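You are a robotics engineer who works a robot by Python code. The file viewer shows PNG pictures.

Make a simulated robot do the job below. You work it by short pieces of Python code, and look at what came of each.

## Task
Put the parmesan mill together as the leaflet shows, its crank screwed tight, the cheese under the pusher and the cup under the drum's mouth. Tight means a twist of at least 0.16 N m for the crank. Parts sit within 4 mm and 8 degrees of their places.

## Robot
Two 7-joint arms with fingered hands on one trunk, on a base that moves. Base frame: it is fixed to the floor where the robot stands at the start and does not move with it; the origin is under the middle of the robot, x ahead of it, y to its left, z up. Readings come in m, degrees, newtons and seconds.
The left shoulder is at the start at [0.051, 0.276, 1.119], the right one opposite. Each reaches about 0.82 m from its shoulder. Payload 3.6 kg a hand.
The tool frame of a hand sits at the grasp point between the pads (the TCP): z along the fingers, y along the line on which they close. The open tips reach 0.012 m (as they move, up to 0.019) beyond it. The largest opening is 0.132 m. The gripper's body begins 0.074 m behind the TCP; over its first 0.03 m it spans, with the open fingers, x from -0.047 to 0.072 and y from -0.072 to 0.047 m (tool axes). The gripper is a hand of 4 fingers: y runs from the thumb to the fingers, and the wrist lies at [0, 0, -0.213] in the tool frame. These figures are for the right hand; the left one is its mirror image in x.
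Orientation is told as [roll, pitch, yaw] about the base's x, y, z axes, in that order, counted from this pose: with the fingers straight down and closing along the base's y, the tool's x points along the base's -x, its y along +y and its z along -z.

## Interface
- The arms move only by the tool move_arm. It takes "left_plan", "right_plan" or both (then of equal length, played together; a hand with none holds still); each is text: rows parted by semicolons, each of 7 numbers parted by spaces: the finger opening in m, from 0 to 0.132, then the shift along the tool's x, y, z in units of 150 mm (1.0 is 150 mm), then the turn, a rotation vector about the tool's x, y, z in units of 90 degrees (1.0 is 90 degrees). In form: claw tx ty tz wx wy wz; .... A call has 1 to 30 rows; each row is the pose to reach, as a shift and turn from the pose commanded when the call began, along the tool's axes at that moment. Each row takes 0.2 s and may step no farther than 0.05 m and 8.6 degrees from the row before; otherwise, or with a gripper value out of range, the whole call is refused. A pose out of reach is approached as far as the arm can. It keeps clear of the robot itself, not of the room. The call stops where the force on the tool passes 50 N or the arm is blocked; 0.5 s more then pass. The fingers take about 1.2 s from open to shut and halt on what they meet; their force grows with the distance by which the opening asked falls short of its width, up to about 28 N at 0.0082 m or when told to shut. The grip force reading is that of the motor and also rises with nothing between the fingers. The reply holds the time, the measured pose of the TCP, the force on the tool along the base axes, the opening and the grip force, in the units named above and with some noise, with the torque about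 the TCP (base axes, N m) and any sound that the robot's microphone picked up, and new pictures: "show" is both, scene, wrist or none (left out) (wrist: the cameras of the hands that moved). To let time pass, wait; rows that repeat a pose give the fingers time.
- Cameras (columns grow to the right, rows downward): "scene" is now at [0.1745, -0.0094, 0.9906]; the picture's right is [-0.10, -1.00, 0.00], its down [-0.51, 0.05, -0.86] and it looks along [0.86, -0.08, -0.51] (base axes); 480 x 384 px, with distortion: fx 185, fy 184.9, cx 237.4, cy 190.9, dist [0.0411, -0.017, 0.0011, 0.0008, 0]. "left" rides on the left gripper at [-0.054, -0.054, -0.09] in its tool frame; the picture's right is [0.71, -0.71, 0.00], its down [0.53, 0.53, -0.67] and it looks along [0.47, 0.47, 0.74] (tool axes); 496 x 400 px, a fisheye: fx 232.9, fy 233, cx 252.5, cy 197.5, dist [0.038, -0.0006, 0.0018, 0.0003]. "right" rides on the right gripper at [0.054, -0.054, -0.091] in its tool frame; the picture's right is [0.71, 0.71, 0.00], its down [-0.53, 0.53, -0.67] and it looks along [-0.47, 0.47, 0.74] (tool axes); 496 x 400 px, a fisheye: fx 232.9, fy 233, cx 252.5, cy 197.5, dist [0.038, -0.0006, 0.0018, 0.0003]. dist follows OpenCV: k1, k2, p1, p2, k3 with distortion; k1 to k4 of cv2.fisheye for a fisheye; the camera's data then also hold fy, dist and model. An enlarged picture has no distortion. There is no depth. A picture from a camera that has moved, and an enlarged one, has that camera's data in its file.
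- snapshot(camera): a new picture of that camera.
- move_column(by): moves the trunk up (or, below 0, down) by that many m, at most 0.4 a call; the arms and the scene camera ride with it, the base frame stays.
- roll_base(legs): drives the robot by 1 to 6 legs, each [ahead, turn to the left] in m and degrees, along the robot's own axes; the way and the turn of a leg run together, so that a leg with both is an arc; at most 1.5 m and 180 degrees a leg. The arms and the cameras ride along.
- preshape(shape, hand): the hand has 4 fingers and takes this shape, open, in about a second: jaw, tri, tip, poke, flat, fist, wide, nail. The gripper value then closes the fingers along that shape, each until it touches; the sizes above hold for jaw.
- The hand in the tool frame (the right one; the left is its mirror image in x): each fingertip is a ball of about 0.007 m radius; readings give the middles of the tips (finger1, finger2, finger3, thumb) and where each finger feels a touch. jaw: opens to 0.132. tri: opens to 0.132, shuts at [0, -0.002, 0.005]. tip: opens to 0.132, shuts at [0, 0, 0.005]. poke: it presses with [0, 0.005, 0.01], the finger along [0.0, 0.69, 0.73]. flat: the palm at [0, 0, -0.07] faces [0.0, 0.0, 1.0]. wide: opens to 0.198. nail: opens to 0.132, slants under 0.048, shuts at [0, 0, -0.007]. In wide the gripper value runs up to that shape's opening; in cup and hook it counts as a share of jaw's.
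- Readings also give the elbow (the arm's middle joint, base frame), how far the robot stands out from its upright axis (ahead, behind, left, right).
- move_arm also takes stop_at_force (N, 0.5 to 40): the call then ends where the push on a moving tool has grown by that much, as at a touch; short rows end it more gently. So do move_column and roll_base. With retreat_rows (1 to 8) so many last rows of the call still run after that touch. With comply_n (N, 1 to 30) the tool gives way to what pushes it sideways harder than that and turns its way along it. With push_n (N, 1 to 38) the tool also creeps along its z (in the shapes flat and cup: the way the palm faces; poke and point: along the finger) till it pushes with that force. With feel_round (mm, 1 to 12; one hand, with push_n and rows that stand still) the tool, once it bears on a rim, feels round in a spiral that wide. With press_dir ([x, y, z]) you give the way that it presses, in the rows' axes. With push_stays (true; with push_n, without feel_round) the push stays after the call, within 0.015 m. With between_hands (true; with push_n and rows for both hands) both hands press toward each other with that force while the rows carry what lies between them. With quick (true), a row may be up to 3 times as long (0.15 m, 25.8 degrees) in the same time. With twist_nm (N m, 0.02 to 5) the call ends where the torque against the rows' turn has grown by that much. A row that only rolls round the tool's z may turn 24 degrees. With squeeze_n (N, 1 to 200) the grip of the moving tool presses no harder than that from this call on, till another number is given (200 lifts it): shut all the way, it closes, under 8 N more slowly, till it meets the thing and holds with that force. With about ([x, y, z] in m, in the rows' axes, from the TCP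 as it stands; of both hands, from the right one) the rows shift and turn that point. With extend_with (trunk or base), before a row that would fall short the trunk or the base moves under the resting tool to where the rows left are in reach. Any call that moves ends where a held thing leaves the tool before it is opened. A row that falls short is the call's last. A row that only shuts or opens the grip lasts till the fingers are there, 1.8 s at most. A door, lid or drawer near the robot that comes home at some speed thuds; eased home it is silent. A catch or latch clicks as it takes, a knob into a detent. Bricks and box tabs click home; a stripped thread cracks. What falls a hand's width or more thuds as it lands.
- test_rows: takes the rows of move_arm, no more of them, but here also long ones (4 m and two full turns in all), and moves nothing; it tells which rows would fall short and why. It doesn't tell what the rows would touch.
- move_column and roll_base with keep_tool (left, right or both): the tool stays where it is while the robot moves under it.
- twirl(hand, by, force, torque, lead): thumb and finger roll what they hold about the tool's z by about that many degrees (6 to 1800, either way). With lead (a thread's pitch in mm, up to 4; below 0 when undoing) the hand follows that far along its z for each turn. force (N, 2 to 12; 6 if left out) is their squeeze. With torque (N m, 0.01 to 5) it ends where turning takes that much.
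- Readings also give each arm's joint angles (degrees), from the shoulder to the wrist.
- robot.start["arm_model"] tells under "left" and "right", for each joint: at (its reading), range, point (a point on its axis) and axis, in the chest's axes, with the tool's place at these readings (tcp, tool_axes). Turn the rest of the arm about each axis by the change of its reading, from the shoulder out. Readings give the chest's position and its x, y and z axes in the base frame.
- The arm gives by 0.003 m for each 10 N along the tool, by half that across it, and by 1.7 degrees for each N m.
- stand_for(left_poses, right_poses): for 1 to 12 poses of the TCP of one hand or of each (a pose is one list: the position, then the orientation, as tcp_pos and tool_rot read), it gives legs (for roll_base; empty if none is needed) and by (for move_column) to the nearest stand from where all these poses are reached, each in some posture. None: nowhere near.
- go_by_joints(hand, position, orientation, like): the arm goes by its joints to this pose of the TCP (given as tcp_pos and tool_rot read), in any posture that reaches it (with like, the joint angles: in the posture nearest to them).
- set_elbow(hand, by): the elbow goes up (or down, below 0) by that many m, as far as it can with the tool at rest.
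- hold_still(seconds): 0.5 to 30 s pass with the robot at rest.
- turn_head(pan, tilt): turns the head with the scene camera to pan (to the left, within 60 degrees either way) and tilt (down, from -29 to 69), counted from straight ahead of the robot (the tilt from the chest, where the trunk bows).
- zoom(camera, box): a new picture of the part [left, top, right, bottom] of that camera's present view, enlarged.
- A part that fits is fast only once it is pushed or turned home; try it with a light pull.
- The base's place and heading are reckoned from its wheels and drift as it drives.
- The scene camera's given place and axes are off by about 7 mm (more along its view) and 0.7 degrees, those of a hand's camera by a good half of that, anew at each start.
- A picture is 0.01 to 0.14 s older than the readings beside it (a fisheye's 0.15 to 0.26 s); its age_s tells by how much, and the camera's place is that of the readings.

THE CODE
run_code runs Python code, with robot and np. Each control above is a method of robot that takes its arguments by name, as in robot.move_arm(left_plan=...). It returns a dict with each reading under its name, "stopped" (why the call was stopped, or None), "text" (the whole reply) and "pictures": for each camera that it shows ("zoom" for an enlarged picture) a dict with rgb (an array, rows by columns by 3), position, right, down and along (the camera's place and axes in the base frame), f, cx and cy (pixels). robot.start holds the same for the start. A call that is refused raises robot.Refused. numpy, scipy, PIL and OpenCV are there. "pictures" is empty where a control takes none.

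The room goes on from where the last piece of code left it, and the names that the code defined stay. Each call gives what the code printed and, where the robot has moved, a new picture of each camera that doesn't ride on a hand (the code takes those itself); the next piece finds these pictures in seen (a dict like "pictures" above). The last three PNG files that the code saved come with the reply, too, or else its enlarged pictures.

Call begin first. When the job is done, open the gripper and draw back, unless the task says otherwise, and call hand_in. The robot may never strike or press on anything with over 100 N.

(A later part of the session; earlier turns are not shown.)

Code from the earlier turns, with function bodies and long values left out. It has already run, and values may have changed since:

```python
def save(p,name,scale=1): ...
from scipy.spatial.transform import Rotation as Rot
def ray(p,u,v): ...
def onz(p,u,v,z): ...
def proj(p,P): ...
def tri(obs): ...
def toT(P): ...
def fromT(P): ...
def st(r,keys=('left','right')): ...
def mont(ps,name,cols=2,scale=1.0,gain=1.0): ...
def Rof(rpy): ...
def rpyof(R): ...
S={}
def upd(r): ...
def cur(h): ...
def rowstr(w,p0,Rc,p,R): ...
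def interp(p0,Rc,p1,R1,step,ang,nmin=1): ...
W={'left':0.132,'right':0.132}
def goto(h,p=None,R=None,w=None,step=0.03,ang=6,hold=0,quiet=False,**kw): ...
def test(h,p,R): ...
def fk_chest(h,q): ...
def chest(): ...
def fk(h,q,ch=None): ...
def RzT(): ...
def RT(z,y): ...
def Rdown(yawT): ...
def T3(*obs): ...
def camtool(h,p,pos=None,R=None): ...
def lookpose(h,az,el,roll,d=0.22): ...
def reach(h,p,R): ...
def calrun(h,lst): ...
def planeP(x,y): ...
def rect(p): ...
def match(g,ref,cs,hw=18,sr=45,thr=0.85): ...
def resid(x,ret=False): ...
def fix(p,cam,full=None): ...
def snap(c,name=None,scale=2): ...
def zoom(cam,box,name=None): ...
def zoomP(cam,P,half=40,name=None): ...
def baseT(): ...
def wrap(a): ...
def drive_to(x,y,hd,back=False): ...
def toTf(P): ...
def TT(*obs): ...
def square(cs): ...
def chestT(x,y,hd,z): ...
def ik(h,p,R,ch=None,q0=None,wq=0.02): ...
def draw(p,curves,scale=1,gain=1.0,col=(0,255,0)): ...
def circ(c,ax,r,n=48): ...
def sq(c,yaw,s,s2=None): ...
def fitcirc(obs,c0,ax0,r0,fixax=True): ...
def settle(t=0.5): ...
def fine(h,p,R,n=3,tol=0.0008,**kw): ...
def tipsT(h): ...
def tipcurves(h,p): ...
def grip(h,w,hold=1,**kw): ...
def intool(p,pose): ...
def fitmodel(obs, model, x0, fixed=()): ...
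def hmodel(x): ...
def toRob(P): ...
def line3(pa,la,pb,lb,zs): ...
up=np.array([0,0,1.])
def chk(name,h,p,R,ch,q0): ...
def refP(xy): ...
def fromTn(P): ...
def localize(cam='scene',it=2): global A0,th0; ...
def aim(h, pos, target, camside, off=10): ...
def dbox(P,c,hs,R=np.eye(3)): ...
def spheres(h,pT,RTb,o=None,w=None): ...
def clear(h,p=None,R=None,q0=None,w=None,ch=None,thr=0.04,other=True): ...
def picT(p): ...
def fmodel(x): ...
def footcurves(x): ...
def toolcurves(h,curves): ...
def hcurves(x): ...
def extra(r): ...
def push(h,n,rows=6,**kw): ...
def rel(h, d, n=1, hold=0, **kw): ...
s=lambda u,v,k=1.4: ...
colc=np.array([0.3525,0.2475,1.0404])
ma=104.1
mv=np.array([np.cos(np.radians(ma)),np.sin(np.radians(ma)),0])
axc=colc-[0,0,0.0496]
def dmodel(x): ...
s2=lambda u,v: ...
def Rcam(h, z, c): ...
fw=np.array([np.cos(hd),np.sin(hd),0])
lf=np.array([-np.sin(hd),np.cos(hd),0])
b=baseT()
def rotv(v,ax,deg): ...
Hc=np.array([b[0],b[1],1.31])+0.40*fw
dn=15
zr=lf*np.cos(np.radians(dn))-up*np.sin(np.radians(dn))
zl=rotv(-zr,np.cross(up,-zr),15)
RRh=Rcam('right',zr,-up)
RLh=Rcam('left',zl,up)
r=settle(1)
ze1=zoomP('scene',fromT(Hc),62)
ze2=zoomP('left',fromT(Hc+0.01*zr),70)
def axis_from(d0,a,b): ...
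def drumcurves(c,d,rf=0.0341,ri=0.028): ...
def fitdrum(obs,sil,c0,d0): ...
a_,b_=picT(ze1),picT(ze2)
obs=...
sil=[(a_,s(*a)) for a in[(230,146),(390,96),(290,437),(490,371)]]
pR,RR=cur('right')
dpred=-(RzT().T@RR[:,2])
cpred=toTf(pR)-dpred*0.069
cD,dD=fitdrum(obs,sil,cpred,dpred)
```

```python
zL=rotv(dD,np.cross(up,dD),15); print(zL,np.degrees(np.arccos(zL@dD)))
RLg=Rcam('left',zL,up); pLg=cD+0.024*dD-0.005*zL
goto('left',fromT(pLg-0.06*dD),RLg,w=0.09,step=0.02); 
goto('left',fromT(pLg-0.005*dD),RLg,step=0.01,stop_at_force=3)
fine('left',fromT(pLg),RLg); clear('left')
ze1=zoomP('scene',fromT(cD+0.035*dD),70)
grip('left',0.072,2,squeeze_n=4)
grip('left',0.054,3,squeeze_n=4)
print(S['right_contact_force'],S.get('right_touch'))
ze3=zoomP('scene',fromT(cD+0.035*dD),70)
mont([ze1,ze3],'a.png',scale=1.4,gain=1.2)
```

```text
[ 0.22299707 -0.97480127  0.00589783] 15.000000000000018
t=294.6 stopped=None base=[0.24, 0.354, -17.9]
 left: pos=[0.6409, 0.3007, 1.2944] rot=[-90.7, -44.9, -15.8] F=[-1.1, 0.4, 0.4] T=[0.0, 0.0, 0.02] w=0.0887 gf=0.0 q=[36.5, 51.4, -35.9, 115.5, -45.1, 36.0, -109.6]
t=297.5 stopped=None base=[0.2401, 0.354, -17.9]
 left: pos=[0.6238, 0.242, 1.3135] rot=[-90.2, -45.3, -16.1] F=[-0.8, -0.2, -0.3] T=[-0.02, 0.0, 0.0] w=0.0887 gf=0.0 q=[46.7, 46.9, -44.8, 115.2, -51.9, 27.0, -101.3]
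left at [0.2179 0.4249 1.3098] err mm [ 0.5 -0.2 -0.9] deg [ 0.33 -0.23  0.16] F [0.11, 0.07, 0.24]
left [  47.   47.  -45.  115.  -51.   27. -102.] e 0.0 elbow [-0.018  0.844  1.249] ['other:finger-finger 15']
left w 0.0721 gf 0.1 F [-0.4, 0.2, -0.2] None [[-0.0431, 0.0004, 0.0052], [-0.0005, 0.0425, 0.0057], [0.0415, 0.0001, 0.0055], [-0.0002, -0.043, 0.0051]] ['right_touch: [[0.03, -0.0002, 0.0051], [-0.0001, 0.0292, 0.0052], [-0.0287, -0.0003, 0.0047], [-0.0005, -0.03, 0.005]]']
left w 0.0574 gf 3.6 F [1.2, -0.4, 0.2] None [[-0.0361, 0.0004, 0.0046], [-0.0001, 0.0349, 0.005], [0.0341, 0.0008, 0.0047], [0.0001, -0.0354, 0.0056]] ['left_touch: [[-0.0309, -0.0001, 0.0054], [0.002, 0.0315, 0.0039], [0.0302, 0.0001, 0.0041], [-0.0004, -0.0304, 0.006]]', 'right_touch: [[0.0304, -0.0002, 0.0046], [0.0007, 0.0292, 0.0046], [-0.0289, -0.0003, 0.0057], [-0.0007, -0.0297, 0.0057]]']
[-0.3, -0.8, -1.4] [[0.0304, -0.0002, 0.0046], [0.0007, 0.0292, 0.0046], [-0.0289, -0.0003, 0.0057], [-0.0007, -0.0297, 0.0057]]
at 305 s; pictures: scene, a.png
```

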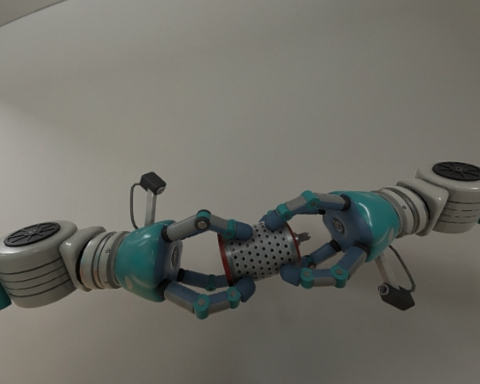

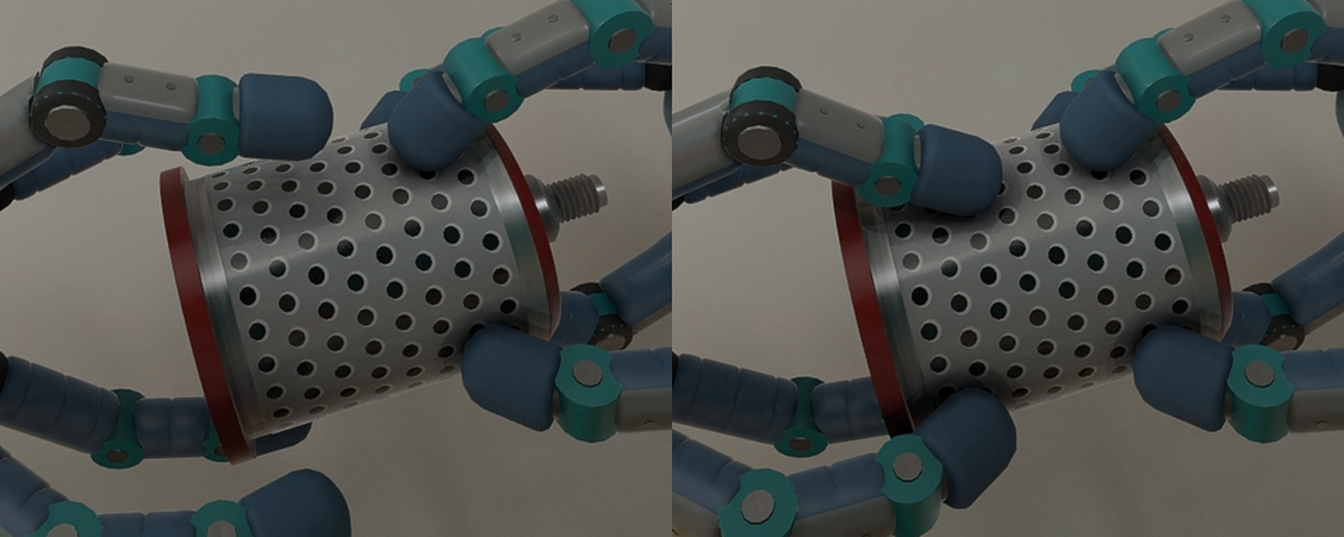

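```python
grip('left',0.050,3,squeeze_n=9)
grip('right',0.064,3)
grip('right',0.085,2)
r=settle(1); print(r['left_mean force'],r.get('left_touch'))
pR,RR=cur('right')
goto('right',pR-RR[:,2]*0.09,RR,step=0.015); r=settle(1); print(r['left_mean force'],r.get('left_touch'))
ze1=zoomP('scene',fromT(cD+0.045*dD),70); ze2=zoomP('right',fromT(cD+0.06*dD),70)
mont([ze1,ze2],'a.png',scale=1.4,gain=1.2)
```

```text
left w 0.057 gf 9.4 F [-0.1, -0.2, 0.9] None [[-0.0355, -0.0008, 0.0059], [-0.0001, 0.0349, 0.005], [0.0341, 0.0008, 0.0047], [-0.0005, -0.034, 0.005]] ['left_touch: [[-0.0319, -0.0001, 0.0062], [0.0001, 0.0302, 0.0042], [0.0306, -0.0006, 0.0045], [0.0001, -0.0297, 0.0048]]', 'right_touch: [[0.0309, -0.0002, 0.005], [0.0, 0.0286, 0.0048], [-0.0292, -0.0005, 0.0052], [-0.0004, -0.0294, 0.0052]]']
right w 0.0635 gf 0.0 F [-0.4, -0.4, 0.0] None [[0.0386, -0.0002, 0.0048], [-0.0002, 0.038, 0.0054], [-0.0381, -0.0004, 0.0054], [0.0, -0.0375, 0.0048]] ['left_touch: [[-0.0307, -0.0001, 0.0061], [-0.0007, 0.03, 0.004], [0.0301, -0.0002, 0.0037], [-0.0005, -0.03, 0.0055]]']
right w 0.0842 gf 0.1 F [0.0, 1.2, -0.2] None [[0.0487, 0.0001, 0.006], [0.0001, 0.0482, 0.0042], [-0.0492, 0.0, 0.005], [-0.0001, -0.0487, 0.0049]] ['left_touch: [[-0.0318, -0.0002, 0.0054], [-0.0004, 0.0303, 0.0038], [0.0302, 0.0003, 0.0044], [0.0004, -0.0303, 0.0047]]']
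[-0.01, -0.15, -0.06] [[-0.0307, -0.0002, 0.0055], [0.0001, 0.0304, 0.0042], [0.0296, -0.0002, 0.0039], [0.0, -0.0294, 0.0048]]
t=311.2 stopped=None base=[0.2401, 0.354, -17.9]
 right: pos=[0.5848, 0.1117, 1.3458] rot=[69.1, -43.2, -3.3] F=[-0.4, 0.3, 0.3] T=[-0.01, 0.01, 0.0] w=0.0842 gf=0.0 q=[50.0, 69.4, -37.3, 115.1, 141.2, -46.5, -100.3]
[0.14, 0.11, -0.06] [[-0.0316, 0.0004, 0.0063], [-0.0005, 0.0299, 0.004], [0.0301, 0.0003, 0.0044], [0.0, -0.0298, 0.0047]]
at 312 s; pictures: scene, a.png
```

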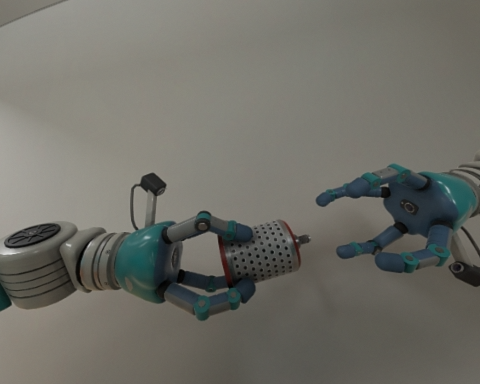

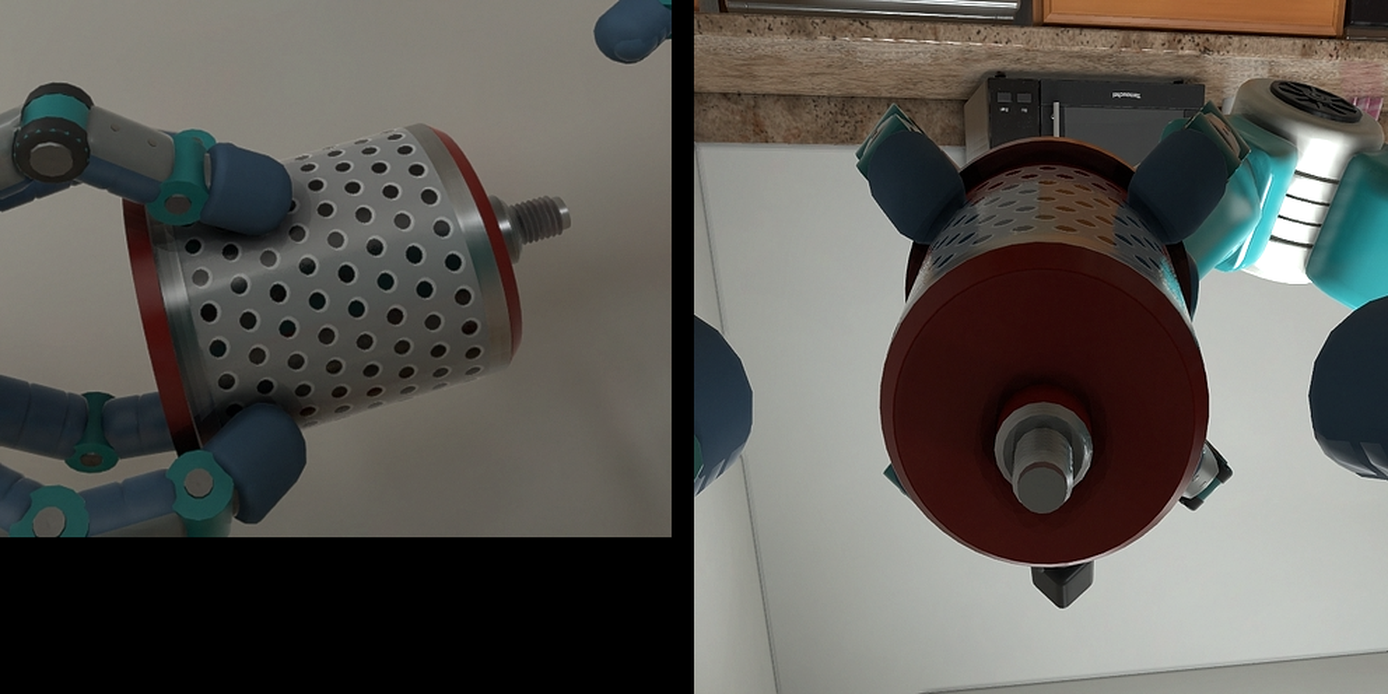

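```python
a_,b_=picT(ze1),picT(ze2)
obs=[(b_,'cap',[s2(*a) for a in[(880,410),(905,310),(960,262),(1045,242),(1130,262),(1190,325),(1209,410)]]),(b_,'top',[s2(*a) for a in[(893,420),(940,310),(1045,270),(1150,310),(1196,420),(1045,563)]]),
(b_,'tip',[s2(1042,489)]),(b_,'f',[s2(*a) for a in[(985,158),(1050,143),(1115,160),(907,290),(1197,290)]]),
(a_,'m',[s(*a) for a in[(123,205),(132,280),(152,365),(172,435)]]),(a_,'f',[s(*a) for a in[(148,230),(157,300),(175,370)]]),(a_,'tip',[s(566,212)])]
sil=[(a_,s(*a)) for a in[(320,151),(410,125),(320,421),(500,369)]]
cD2,dD2=fitdrum(obs,sil,cD,dD); print(cD2.round(4),dD2.round(3))
pL_,RL_=cur('left'); RLT=RzT().T@RL_
cDt=RLT.T@(cD2-toTf(pL_)); dDt=RLT.T@dD2; print('in tool',cDt.round(4),dDt.round(3),np.degrees(np.arccos(dDt[2])))
zself=zoom('left',[150,80,360,290])
zt=zoomP('scene',fromT(cD2+0.095*dD2),16,'z1.png')
mont([draw(z,list(drumcurves(cD2,dD2).values()),gain=1.2) for z in(ze1,ze2,zself)],'a.png',cols=3)
```

```text
x [ 0.213   0.4435  1.3059 -0.008   0.0357  0.0339  0.028 ] rms 0.42 max 1.1
[0.213  0.4435 1.3059] [ 0.21 -0.95  0.23]
in tool [ 0.0031  0.0022 -0.0195] [-0.156 -0.167  0.973] 13.229023858168969
at 312 s; pictures: z1.png, a.png
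```

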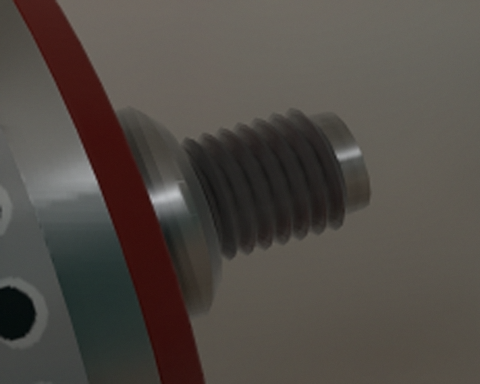

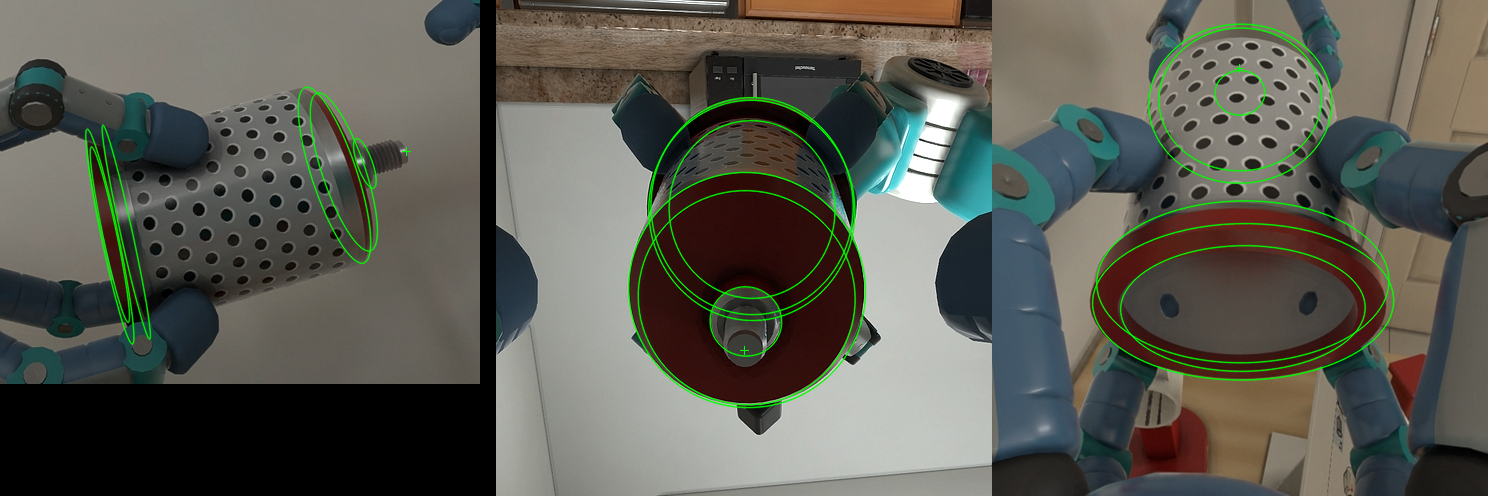

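```python
import inspect
def spheres(h,pT,RTb,o=None,w=None):
    w=W[h] if w is None else w; R=RzT().T@RTb; sx=1 if h=='right' else -1; L=[]
    rt=w/2+0.007; rk=max(0.035+0.28*w,rt-0.005)
    for d in[(1,0),(0,1),(-1,0),(0,-1)]:
        for r_,z_,s_ in[(rt,0.005,0.009),((rt+rk)/2,-0.012,0.009),(rk,-0.03,0.011),((rk+0.036)/2,-0.055,0.011),(0.036,-0.08,0.011)]: L.append(('finger',[d[0]*r_,d[1]*r_,z_],s_))
    L+=[('palm',[0,0,-0.105],0.045),('palm',[0,0,-0.155],0.036),('wrist',[0,0,-0.213],0.047),('cam',[sx*0.058,-0.058,-0.1],0.02)]
    nm=[l[0] for l in L]; P=np.array([l[1] for l in L])@R.T+pT; rr=[l[2] for l in L]
    if o is not None:
        oT=np.array([toTf(x) for x in o]); t=np.linspace(0,1,12)[:,None]
        P=np.r_[P,oT[3]+(oT[5]-oT[3])*t,oT[1]+(oT[3]-oT[1])*t]; rr+=list(np.linspace(0.06,0.045,12))+[0.07]*12; nm+=['fore']*12+['upper']*12
    return nm,P,np.array(rr)
wallv=np.cross(mv,up)   # horizontal, toward the wall
def drumpose(a,phi,dz=0,off=np.zeros(3)):
    # left tool pose putting the drum's mouth end at a along the mill's axis
    c=up*np.cos(np.radians(phi))+wallv*np.sin(np.radians(phi))
    R=RzT().T@Rcam('left',-mv,c)
    R=R@Rot.align_vectors([[0,0,1.]],[dDt])[0].as_matrix()
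    return fromT(axc+a*mv+dz*up+off-R@cDt),RzT()@R
for stand in [(-0.20,0.55,-35,1.25),(-0.20,0.48,-35,1.25),(-0.19,0.50,-25,1.22)]:
    ch=chestT(*stand); print(stand)
    for phi in (15,40):
        for a in (0.125,0.08):
            clear('left',*drumpose(a,phi),w=0.06,ch=ch,q0=[35,45,-50,95,-100,20,-60])
```

```text
(-0.2, 0.55, -35, 1.25)
left [  21.   36.  -31.  100. -122.   21.  -46.] e 0.0 elbow [0.185 0.823 1.02 ] ['box:finger 16']
left [  28.   31.  -34.   92. -122.   21.  -46.] e 0.0 elbow [0.196 0.78  1.023] ['leaf:fore 35', 'box:palm 26']
left [ 27.  43. -41.  96. -90.  12. -45.] e 0.0 elbow [0.216 0.832 1.054] ['box:finger 9']
left [ 33.  37. -42.  88. -89.  13. -47.] e 0.0 elbow [0.222 0.787 1.05 ] ['box:palm 21']
(-0.2, 0.48, -35, 1.25)
left [  15.   49.  -32.  108. -111.   15.  -50.] e 0.0 elbow [0.186 0.824 1.051] ['leaf:fore 36', 'box:finger 16']
left [  21.   42.  -33.  101. -115.   18.  -49.] e 0.0 elbow [0.195 0.78  1.038] ['leaf:fore 31', 'box:palm 26']
left [ 15.  47. -30. 103. -78.  18. -59.] e 0.0 elbow [0.183 0.819 1.045] ['box:finger 9']
left [ 23.  44. -35.  97. -81.  17. -55.] e 0.0 elbow [0.203 0.78  1.046] ['box:palm 21']
(-0.19, 0.5, -25, 1.22)
left [  31.   39.  -41.  101. -113.   21.  -47.] e 0.0 elbow [0.18  0.822 1.021] ['leaf:fore 39', 'box:finger 16']
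left [  36.   33.  -42.   93. -114.   21.  -48.] e 0.0 elbow [0.191 0.778 1.021] ['leaf:fore 33', 'strut:fore 40', 'box:palm 26']
left [ 32.  40. -42.  97. -84.  20. -50.] e 0.0 elbow [0.187 0.822 1.028] ['box:finger 9']
left [ 38.  34. -44.  89. -86.  20. -50.] e 0.0 elbow [0.197 0.778 1.028] ['box:palm 21']
at 312 s; pictures: none, as the robot has not moved
```

```python
goto('right',fromT([0.22,0.12,1.32]),RT([0.1,0.5,-0.8],RzT().T@Rdown(20)[:,1]),w=0.11,step=0.03,ang=6); clear('right')
r=upd(robot.roll_base(legs=[[-0.2,0]])); print(r['stopped'],baseT())
tgt=np.array([-0.20,0.52]); pre=tgt-0.17*np.array([np.cos(np.radians(-30)),np.sin(np.radians(-30))])
drive_to(pre[0],pre[1],-30)
r=upd(robot.turn_head(pan=5,tilt=35)); settle(); localize()
print(S['left_gripper_width'],S.get('left_touch'))
```

```text
t=314.3 stopped=None base=[0.2401, 0.354, -17.9]
 right: pos=[0.4728, -0.0258, 1.3197] rot=[27.1, -18.8, -9.4] F=[0.1, 0.4, -0.1] T=[0.0, 0.0, 0.0] w=0.1071 gf=0.0 q=[55.4, 107.3, -38.9, 130.3, 127.7, -61.2, -63.5]
right [ 55. 107. -39. 130. 127. -61. -64.] e 0.0 elbow [ 1.000e-03 -2.110e-01  1.483e+00] []
None [-0.377       0.299      10.91536665]
[[0, 73.52689877146418], [0.30744526537296435, 0], [0, -114.44226542588478]] None [ -0.328        0.645      -32.68463335]
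108 rms 0.14 dz -0.0 [ -0.328        0.645      -32.68463335] -> [ -0.318   0.645 -32.169]
108 rms 0.1 dz -0.0 [ -0.318        0.645      -32.16929727] -> [ -0.318   0.645 -32.174]
0.055 [[-0.0307, 0.0006, 0.005], [0.0007, 0.0306, 0.0046], [0.0292, 0.0006, 0.004], [-0.0001, -0.0296, 0.0065]]
at 329 s; pictures: scene, 504_zoom.png
```

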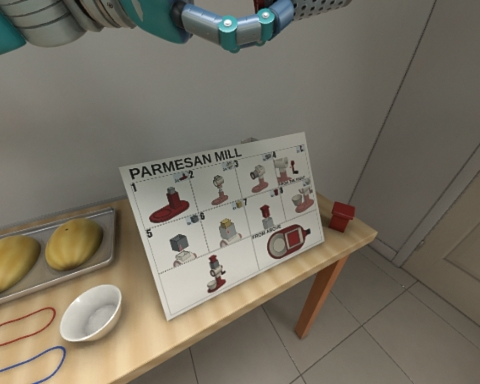

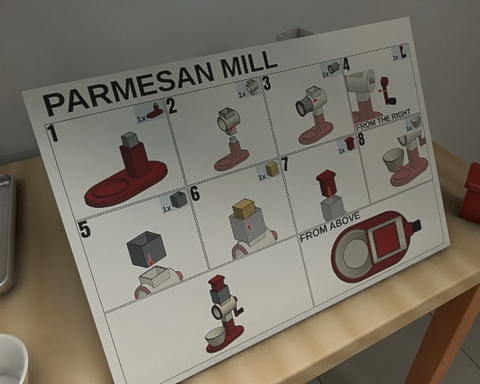

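```python
r=upd(robot.roll_base(legs=[[0,-12],[0.152,0]])); print(r['stopped'],baseT())
r=upd(robot.roll_base(legs=[[0,12]])); print(r['stopped'],baseT())
r=upd(robot.turn_head(pan=10,tilt=45)); settle(); localize()
print(toT(cur('left')[0]),toT(cur('right')[0]),S['chest position'],S['left_gripper_width'])
z2_=zoom('left',[150,80,360,290])
def drumnow():
    p,R=cur('left'); R=RzT().T@R; return toTf(p)+R@cDt,R@dDt
mont([zself,draw(z2_,list(drumcurves(*drumnow()).values()))],'a.png')
clear('left'); clear('right')
for a,dz in((0.15,0.25),(0.15,0.10),(0.15,0.02),(0.125,0.0),(0.08,0)): clear('left',*drumpose(a,25,dz),w=0.06)
```

```text
None [ -0.208       0.534     -44.2738739]
None [ -0.205       0.53      -31.6738739]
108 rms 0.12 dz 0.0001 [ -0.205       0.53      -31.6738739] -> [ -0.204   0.532 -31.568]
108 rms 0.1 dz 0.0001 [ -0.204        0.532      -31.56782369] -> [ -0.204   0.532 -31.578]
[0.138 0.322 1.31 ] [-0.075  0.099  1.318] [0.2921, 0.5418, 1.3738] 0.0549
left [  47.   46.  -45.  114.  -51.   27. -102.] e 0.0 elbow [0.251 0.789 1.25 ] []
right [ 55. 107. -39. 130. 128. -61. -64.] e 0.0 elbow [-0.456  0.006  1.484] []
left [  26.   40.  -20.  113. -115.   39.  -31.] e 0.0 elbow [0.191 0.828 1.173] []
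left [ 32.  50. -54.  97. -48.   2. -96.] e 0.0 elbow [0.212 0.848 1.209] []
left [  20.   35.  -41.   82.  -51.   16. -111.] e 0.0 elbow [0.154 0.822 1.136] ['leaf:fore 20', 'box:finger 17']
left [  22.   29.  -39.   73.  -50.   19. -116.] e 0.0 elbow [0.148 0.787 1.125] ['leaf:fore 10', 'box:finger 13']
left [  28.   23.  -39.   64.  -50.   20. -118.] e 0.0 elbow [0.156 0.74  1.129] ['leaf:fore -14', 'strut:fore 37', 'box:palm 24']
at 336 s; pictures: scene, a.png
```

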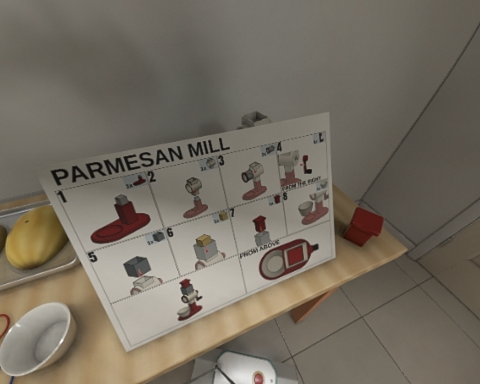

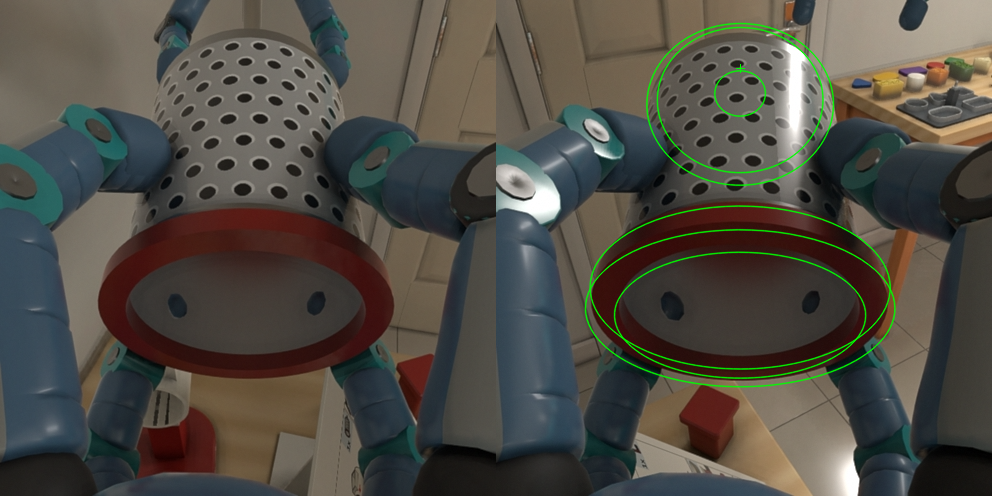

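```python
goto('left',*drumpose(0.17,20,0.30),step=0.025,ang=4); clear('left')
goto('right',fromT([0.0,0.12,1.36]),cur('right')[1],step=0.04)
r=upd(robot.move_column(by=-0.12)); print(r['stopped'],S['chest position']); clear('left'); clear('right')
pO,RO=aim('right',[0.27,0.20,1.20],[0.335,0.32,0.99],[0,-1,0.3],5)
clear('right',pO,RO); print(reach('right',pO,RO)[1][:200])
for a,dz in((0.16,0.10),(0.15,0.02),(0.125,0.0),(0.08,0)): clear('left',*drumpose(a,20,dz),w=0.06)
```

```text
t=338.7 stopped=None base=[0.2959, 0.5434, -61.4]
 left: pos=[0.6778, 0.1668, 1.2849] rot=[-76.3, -24.0, -25.4] F=[0.4, 0.4, -1.2] T=[0.02, 0.03, -0.01] w=0.0549 gf=8.7 q=[79.0, 77.8, -90.2, 122.0, -34.7, -13.9, -77.8]
left [ 79.  78. -90. 122. -35. -14. -78.] e 0.0 elbow [0.257 0.87  1.433] []
t=339.9 stopped=None base=[0.2959, 0.5434, -61.4]
 right: pos=[0.2711, 0.0871, 1.3602] rot=[27.3, -18.4, -53.3] F=[-0.1, 0.3, -0.3] T=[0.01, -0.04, 0.0] w=0.1071 gf=0.1 q=[69.7, 84.5, -39.2, 120.5, 116.4, -75.1, -45.8]
None [0.293, 0.541, 1.2537]
left [ 77.  78. -87. 122. -28. -14. -85.] e 0.0 elbow [0.257 0.872 1.308] []
right [ 58.  75. -21. 120. 110. -87. -41.] e 0.0 elbow [-0.324 -0.042  1.273] []
right [  88.   25.  -45.   53.   93.  -90. -131.] e 0.0 elbow [-0.061  0.093  1.287] []
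every row is in reach
right fingertips at the last pose, as now bent (base frame): [[0.496, -0.004, 1.165], [0.518, 0.075, 1.195], [0.593, 0.043, 1.225], [0.571, -0.036, 1.195]]
left [ 60.  69. -79. 115. -40. -13. -84.] e 0.0 elbow [0.263 0.859 1.235] []
left [ 43.  58. -66. 105. -49.  -7. -89.] e 0.0 elbow [0.244 0.851 1.146] ['box:finger 18']
left [ 42.  52. -64.  98. -48.  -5. -94.] e 0.0 elbow [0.24  0.826 1.12 ] ['box:finger 15']
left [ 47.  45. -66.  90. -46.  -4. -94.] e 0.0 elbow [0.248 0.783 1.118] ['leaf:fore 38', 'box:palm 25']
at 342 s; pictures: scene
```

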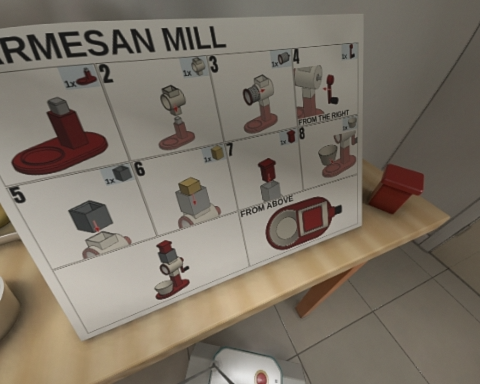

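```python
goto('left',*drumpose(0.165,20,0.06),step=0.015,ang=4); clear('left')
goto('right',fromT([0.2,0.17,1.26]),RO,step=0.03,ang=6); clear('right')
goto('right',pO,RO,step=0.03,ang=6); settle(1); clear('right')
def housingcurves(colc,ma):
    m=np.array([np.cos(np.radians(ma)),np.sin(np.radians(ma)),0]); a=colc-[0,0,0.0496]
    return [sq(colc,ma,0.049),circ(a+0.038*m,m,0.035),circ(a+0.038*m,m,0.0312),circ(a-0.044*m,m,0.035)]
l1=snap('left','a.png'); g1=snap('right','b.png')
zl3=zoomP('left',fromT(axc+0.03*mv+0.02*up),55); zr3=zoomP('right',fromT(axc+0.04*mv+0.03*up),55)
mont([draw(z,housingcurves(colc,ma),gain=1.3) for z in(zl3,zr3)],'z1.png',scale=1.4)
```

```text
t=344.2 stopped=None base=[0.2959, 0.5434, -61.4]
 left: pos=[0.6761, 0.16, 1.0478] rot=[-76.1, -23.5, -25.9] F=[0.4, -0.7, -1.0] T=[0.03, -0.02, -0.03] w=0.0547 gf=8.9 q=[51.4, 66.4, -73.4, 112.2, -47.4, -11.0, -83.2]
left [ 50.  66. -73. 112. -48. -11. -83.] e 0.0 elbow [0.255 0.864 1.193] ['leaf:fore 37']
t=347.3 stopped=None base=[0.2959, 0.5434, -61.4]
 right: pos=[0.4697, 0.0272, 1.2595] rot=[0.0, -29.4, 25.8] F=[-0.5, 0.7, -0.2] T=[0.02, 0.02, 0.03] w=0.1071 gf=0.1 q=[86.0, 35.7, -37.7, 69.2, 96.3, -98.9, -123.3]
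right [  86.   35.  -38.   68.   96.  -99. -124.] e 0.0 elbow [-0.101  0.048  1.296] []
t=348.8 stopped=None base=[0.2959, 0.5434, -61.4]
 right: pos=[0.5405, 0.0209, 1.2001] rot=[-0.8, -29.1, 25.4] F=[-0.1, -0.5, 0.3] T=[0.01, 0.02, 0.02] w=0.1071 gf=0.0 q=[86.8, 24.5, -42.2, 55.3, 89.8, -91.5, -129.7]
right [  87.   24.  -42.   54.   90.  -91. -130.] e 0.0 elbow [-0.062  0.094  1.281] []
at 350 s; pictures: scene, a.png, b.png, z1.png
```

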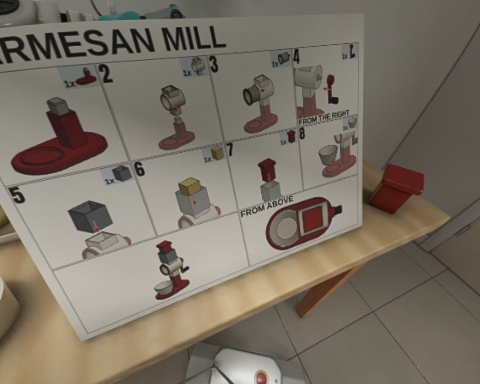

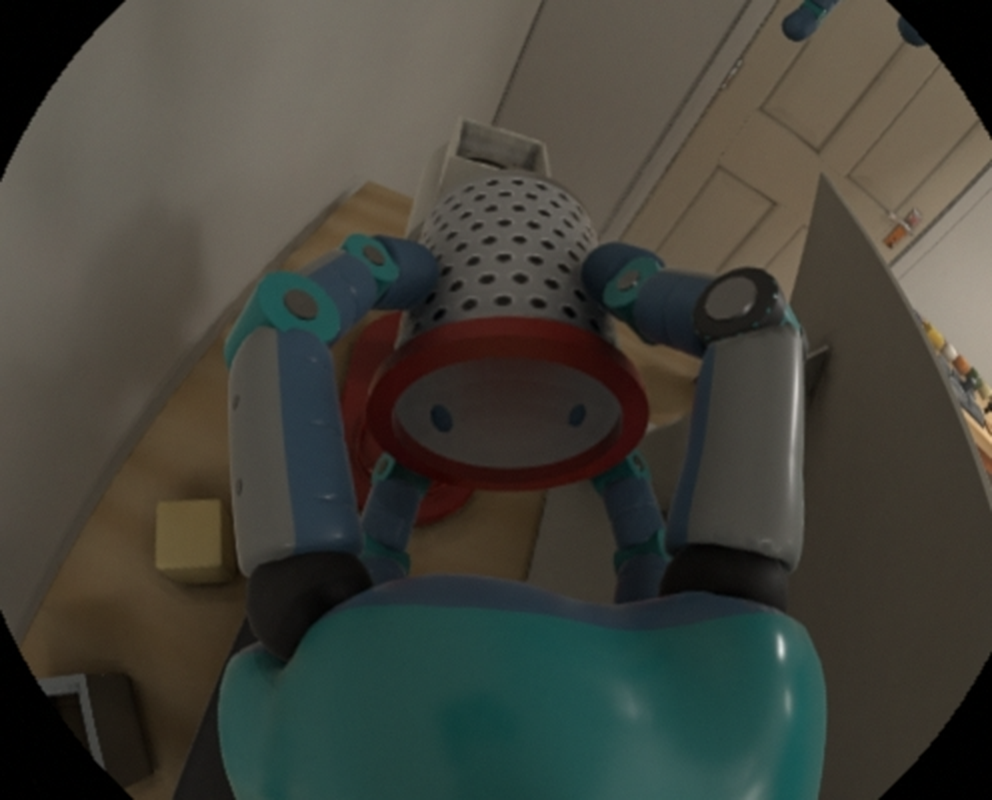

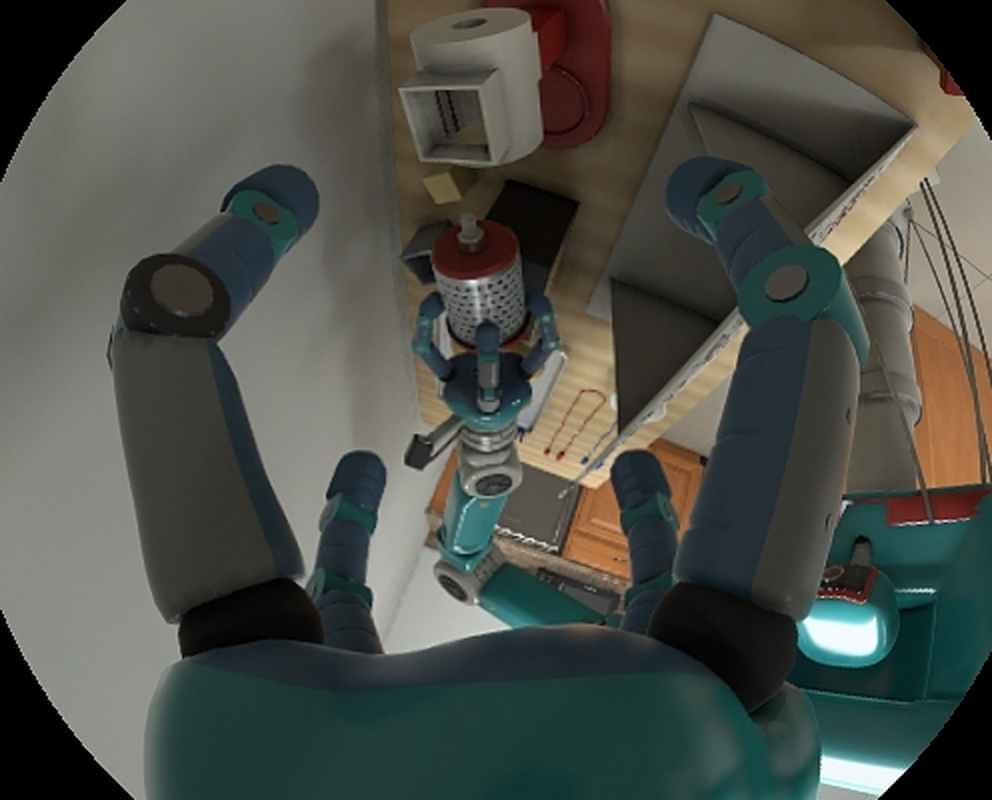

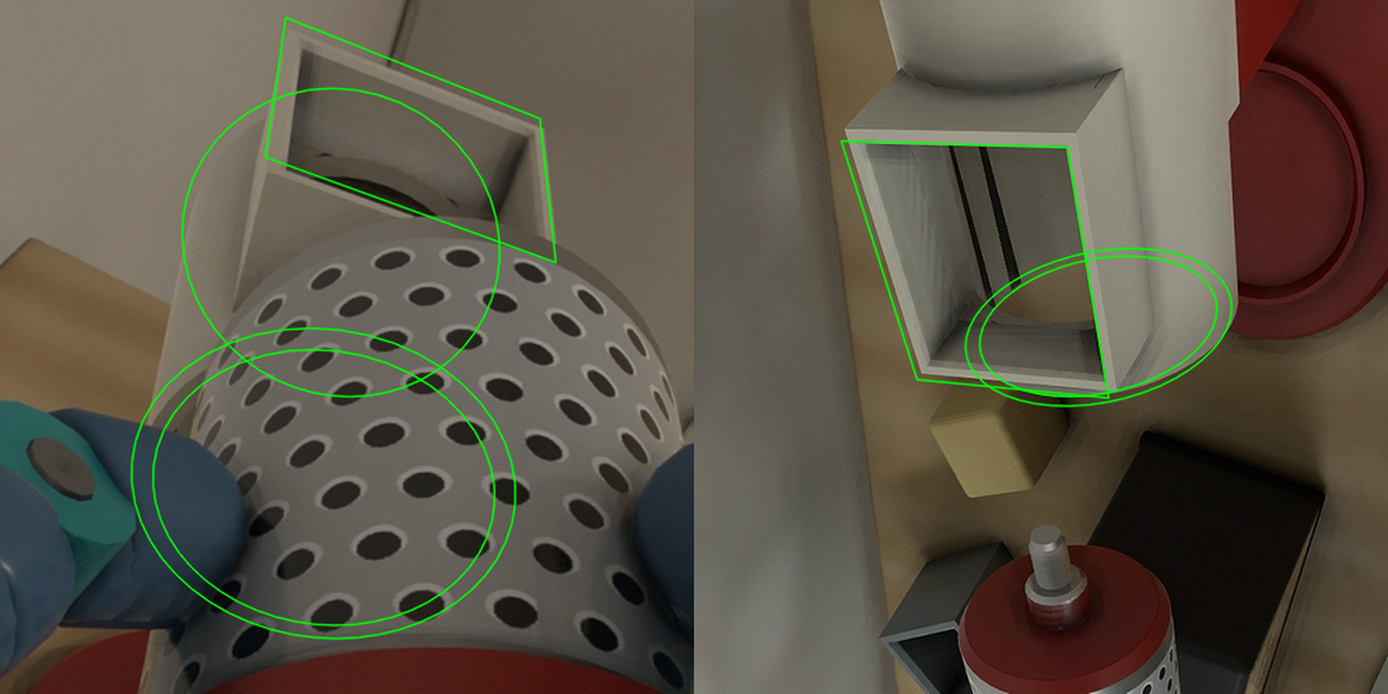

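```python
def colmodel(x):
    q=sq(x[:3],np.degrees(x[3]),0.049); return {'+ +':q[0],'+ -':q[1],'- -':q[2],'- +':q[3]}
a_,b_=picT(zl3),picT(zr3)
obs=[(a_,k,[s(*v)]) for k,v in {'- -':(289,30),'- +':(540,129),'+ -':(267,168)}.items()]+[(b_,k,[s(*v)]) for k,v in {'- -':(152,129),'- +':(382,133),'+ -':(228,374),'+ +':(420,390)}.items()]
xc=fitmodel(obs,colmodel,[*colc,np.radians(ma)]); print(np.degrees(xc[3]))
colc=xc[:3].copy(); ma=0.5*(ma+np.degrees(xc[3])); mv=np.array([np.cos(np.radians(ma)),np.sin(np.radians(ma)),0]); axc=colc-[0,0,0.0496]; wallv=np.cross(mv,up)
goto('left',*drumpose(0.155,20,0.016),step=0.01,ang=4,stop_at_force=3)
goto('left',*drumpose(0.135,20,0.006),step=0.006,ang=4,stop_at_force=3)
fine('left',*drumpose(0.124,20,0.0),stop_at_force=3); clear('left')
zl3=zoomP('left',fromT(axc+0.04*mv+0.02*up),70); zr3=zoomP('right',fromT(axc+0.07*mv+0.02*up),65)
mont([draw(z,housingcurves(colc,ma)+list(drumcurves(*drumnow()).values()),gain=1.3) for z in(zl3,zr3)],'z1.png',scale=1.4)
```

```text
x [0.3518 0.2464 1.0384 1.8153] rms 0.26 max 0.53
104.00751581048516
t=352.1 stopped=None base=[0.2959, 0.5434, -61.4]
 left: pos=[0.6731, 0.1488, 1.0077] rot=[-76.1, -24.0, -25.8] F=[-0.1, -0.2, 0.0] T=[0.01, -0.02, 0.0] w=0.0543 gf=8.8 q=[43.4, 59.4, -67.3, 105.4, -55.0, -7.7, -83.1]
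t=353.5 stopped=None base=[0.2959, 0.5434, -61.4]
 left: pos=[0.6677, 0.128, 0.9902] rot=[-76.5, -24.0, -25.4] F=[0.2, 0.4, -0.9] T=[0.05, 0.03, 0.01] w=0.0543 gf=9.0 q=[42.6, 54.2, -66.1, 100.2, -56.9, -6.7, -83.5]
left at [0.3274 0.3485 0.9874] err mm [ 0.4  1.  -0.4] deg [0.01 0.22 0.02] F [-0.26, -0.29, -0.78]
left [ 43.  52. -65.  97. -58.  -5. -83.] e 0.0 elbow [0.24  0.824 1.122] ['box:finger 13']
at 358 s; pictures: scene, z1.png
```

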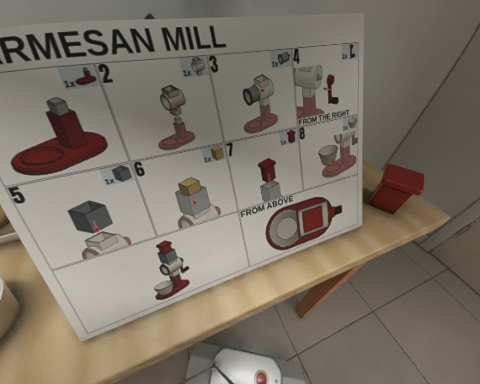

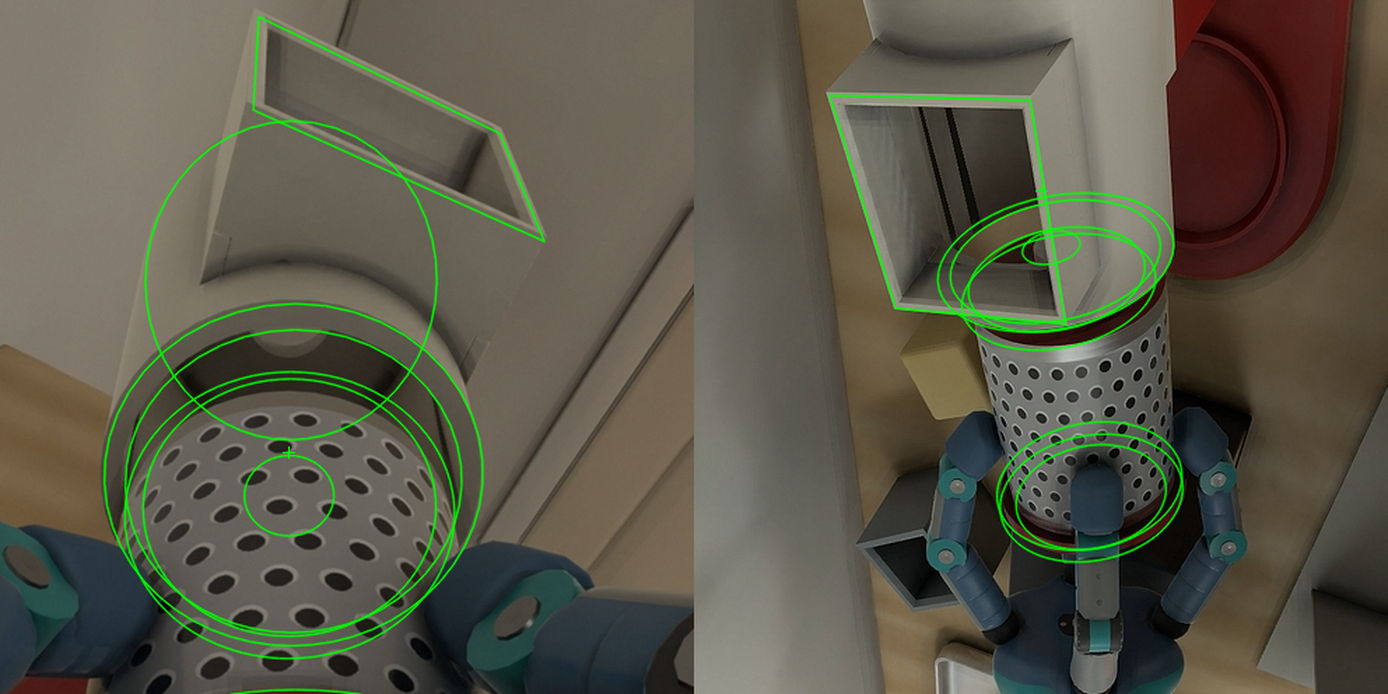

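```python
mont([zl3,zr3],'z1.png',scale=1.4,gain=1.4)
zl4=zoom('left',[150,80,360,290]); save(zl4,'z2.png',1.4)
```

```text
at 358 s; pictures: z1.png, z2.png
```

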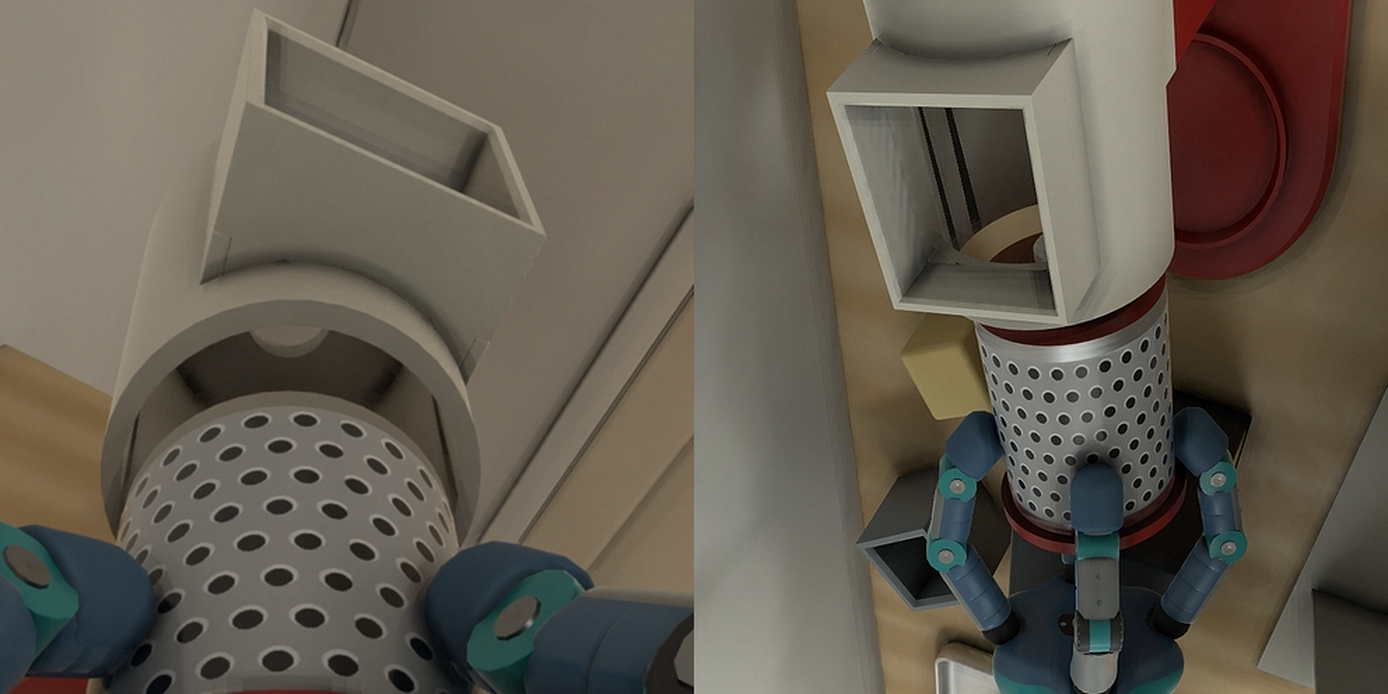

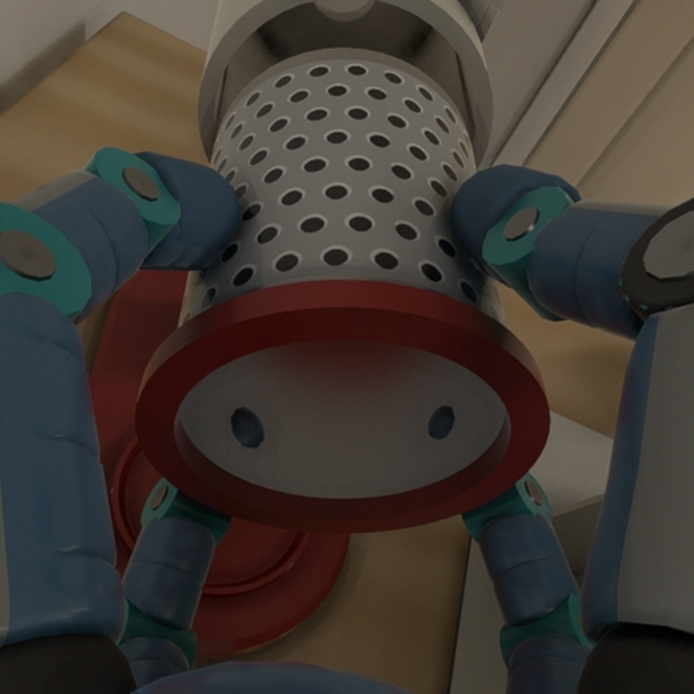

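```python
a_,b_,c_=picT(zl3),picT(zr3),picT(zl4)
obs=[(a_,'cap',[s(*a) for a in[(290,391),(220,402),(360,404),(160,447),(420,458),(122,520),(453,530)]]),
(c_,'m',[s(*a) for a in[(135,415),(190,345),(340,307),(490,345),(550,420),(480,505),(340,532),(200,500)]]),(c_,'mi',[s(*a) for a in[(175,415),(340,341),(511,422),(340,499)]]),(c_,'f',[s(*a) for a in[(340,280),(220,300),(460,303)]]),
(b_,'cap',[s2(*a) for a in[(990,334),(1045,346),(1100,338),(1150,310)]]),(b_,'f',[s2(*a) for a in[(1003,505),(1030,538),(1065,547),(1150,530),(1186,485)]])]
sil=[(b_,s2(*a)) for a in[(977,335),(987,400),(1169,320),(1172,400)]]
cP,dP=drumnow(); cD3,dD3=fitdrum(obs,sil,cP,dP)
def hmod2(x):
    cc=housingcurves(x[:3],np.degrees(x[3])); q=cc[0]; return {'+ +':q[0],'+ -':q[1],'- -':q[2],'- +':q[3],'mo':cc[1],'mi':cc[2]}
obs=[(a_,k,[s(*v)]) for k,v in {'- -':(254,9),'- +':(500,127),'+ -':(246,101),'+ +':(546,237)}.items()]+[(b_,k,[s2(*v)]) for k,v in {'- -':(828,93),'- +':(1032,95),'+ -':(894,308),'+ +':(1065,323)}.items()]
obs+=[(a_,'mo',[s(*a) for a in[(101,470),(150,360),(290,300),(430,360),(481,470)]]),(a_,'mi',[s(*a) for a in[(290,326),(180,367),(400,362)]])]
xc=fitmodel(obs,hmod2,[*colc,np.radians(ma)]); print(np.degrees(xc[3]))
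colc=xc[:3].copy(); ma=np.degrees(xc[3]); mv=np.array([np.cos(np.radians(ma)),np.sin(np.radians(ma)),0]); axc=colc-[0,0,0.0496]; wallv=np.cross(mv,up)
for n,q in(('mouth end',cD3),('cap',cD3+0.081*dD3),('pred mouth',cP),('pred cap',cP+0.081*dP)): print(n,(np.array([(q-axc)@v for v in(mv,wallv,up)])*1000).round(1))
mont([draw(z,housingcurves(colc,ma)+list(drumcurves(cD3,dD3).values()),gain=1.3) for z in(zl3,zr3,zl4)],'z1.png',cols=3)
```

```text
x [0.3222 0.367  0.9868 0.0148 0.0146 0.0346 0.0276] rms 1.03 max 4.02
x [0.3522 0.246  1.0386 1.8144] rms 0.4 max 0.97
103.95642170198413
mouth end [124.6   0.   -2.3]
cap [43.6 -1.4 -2.9]
pred mouth [ 1.253e+02  1.000e-01 -6.000e-01]
pred cap [44.3  0.3 -0.7]
at 358 s; pictures: z1.png
```

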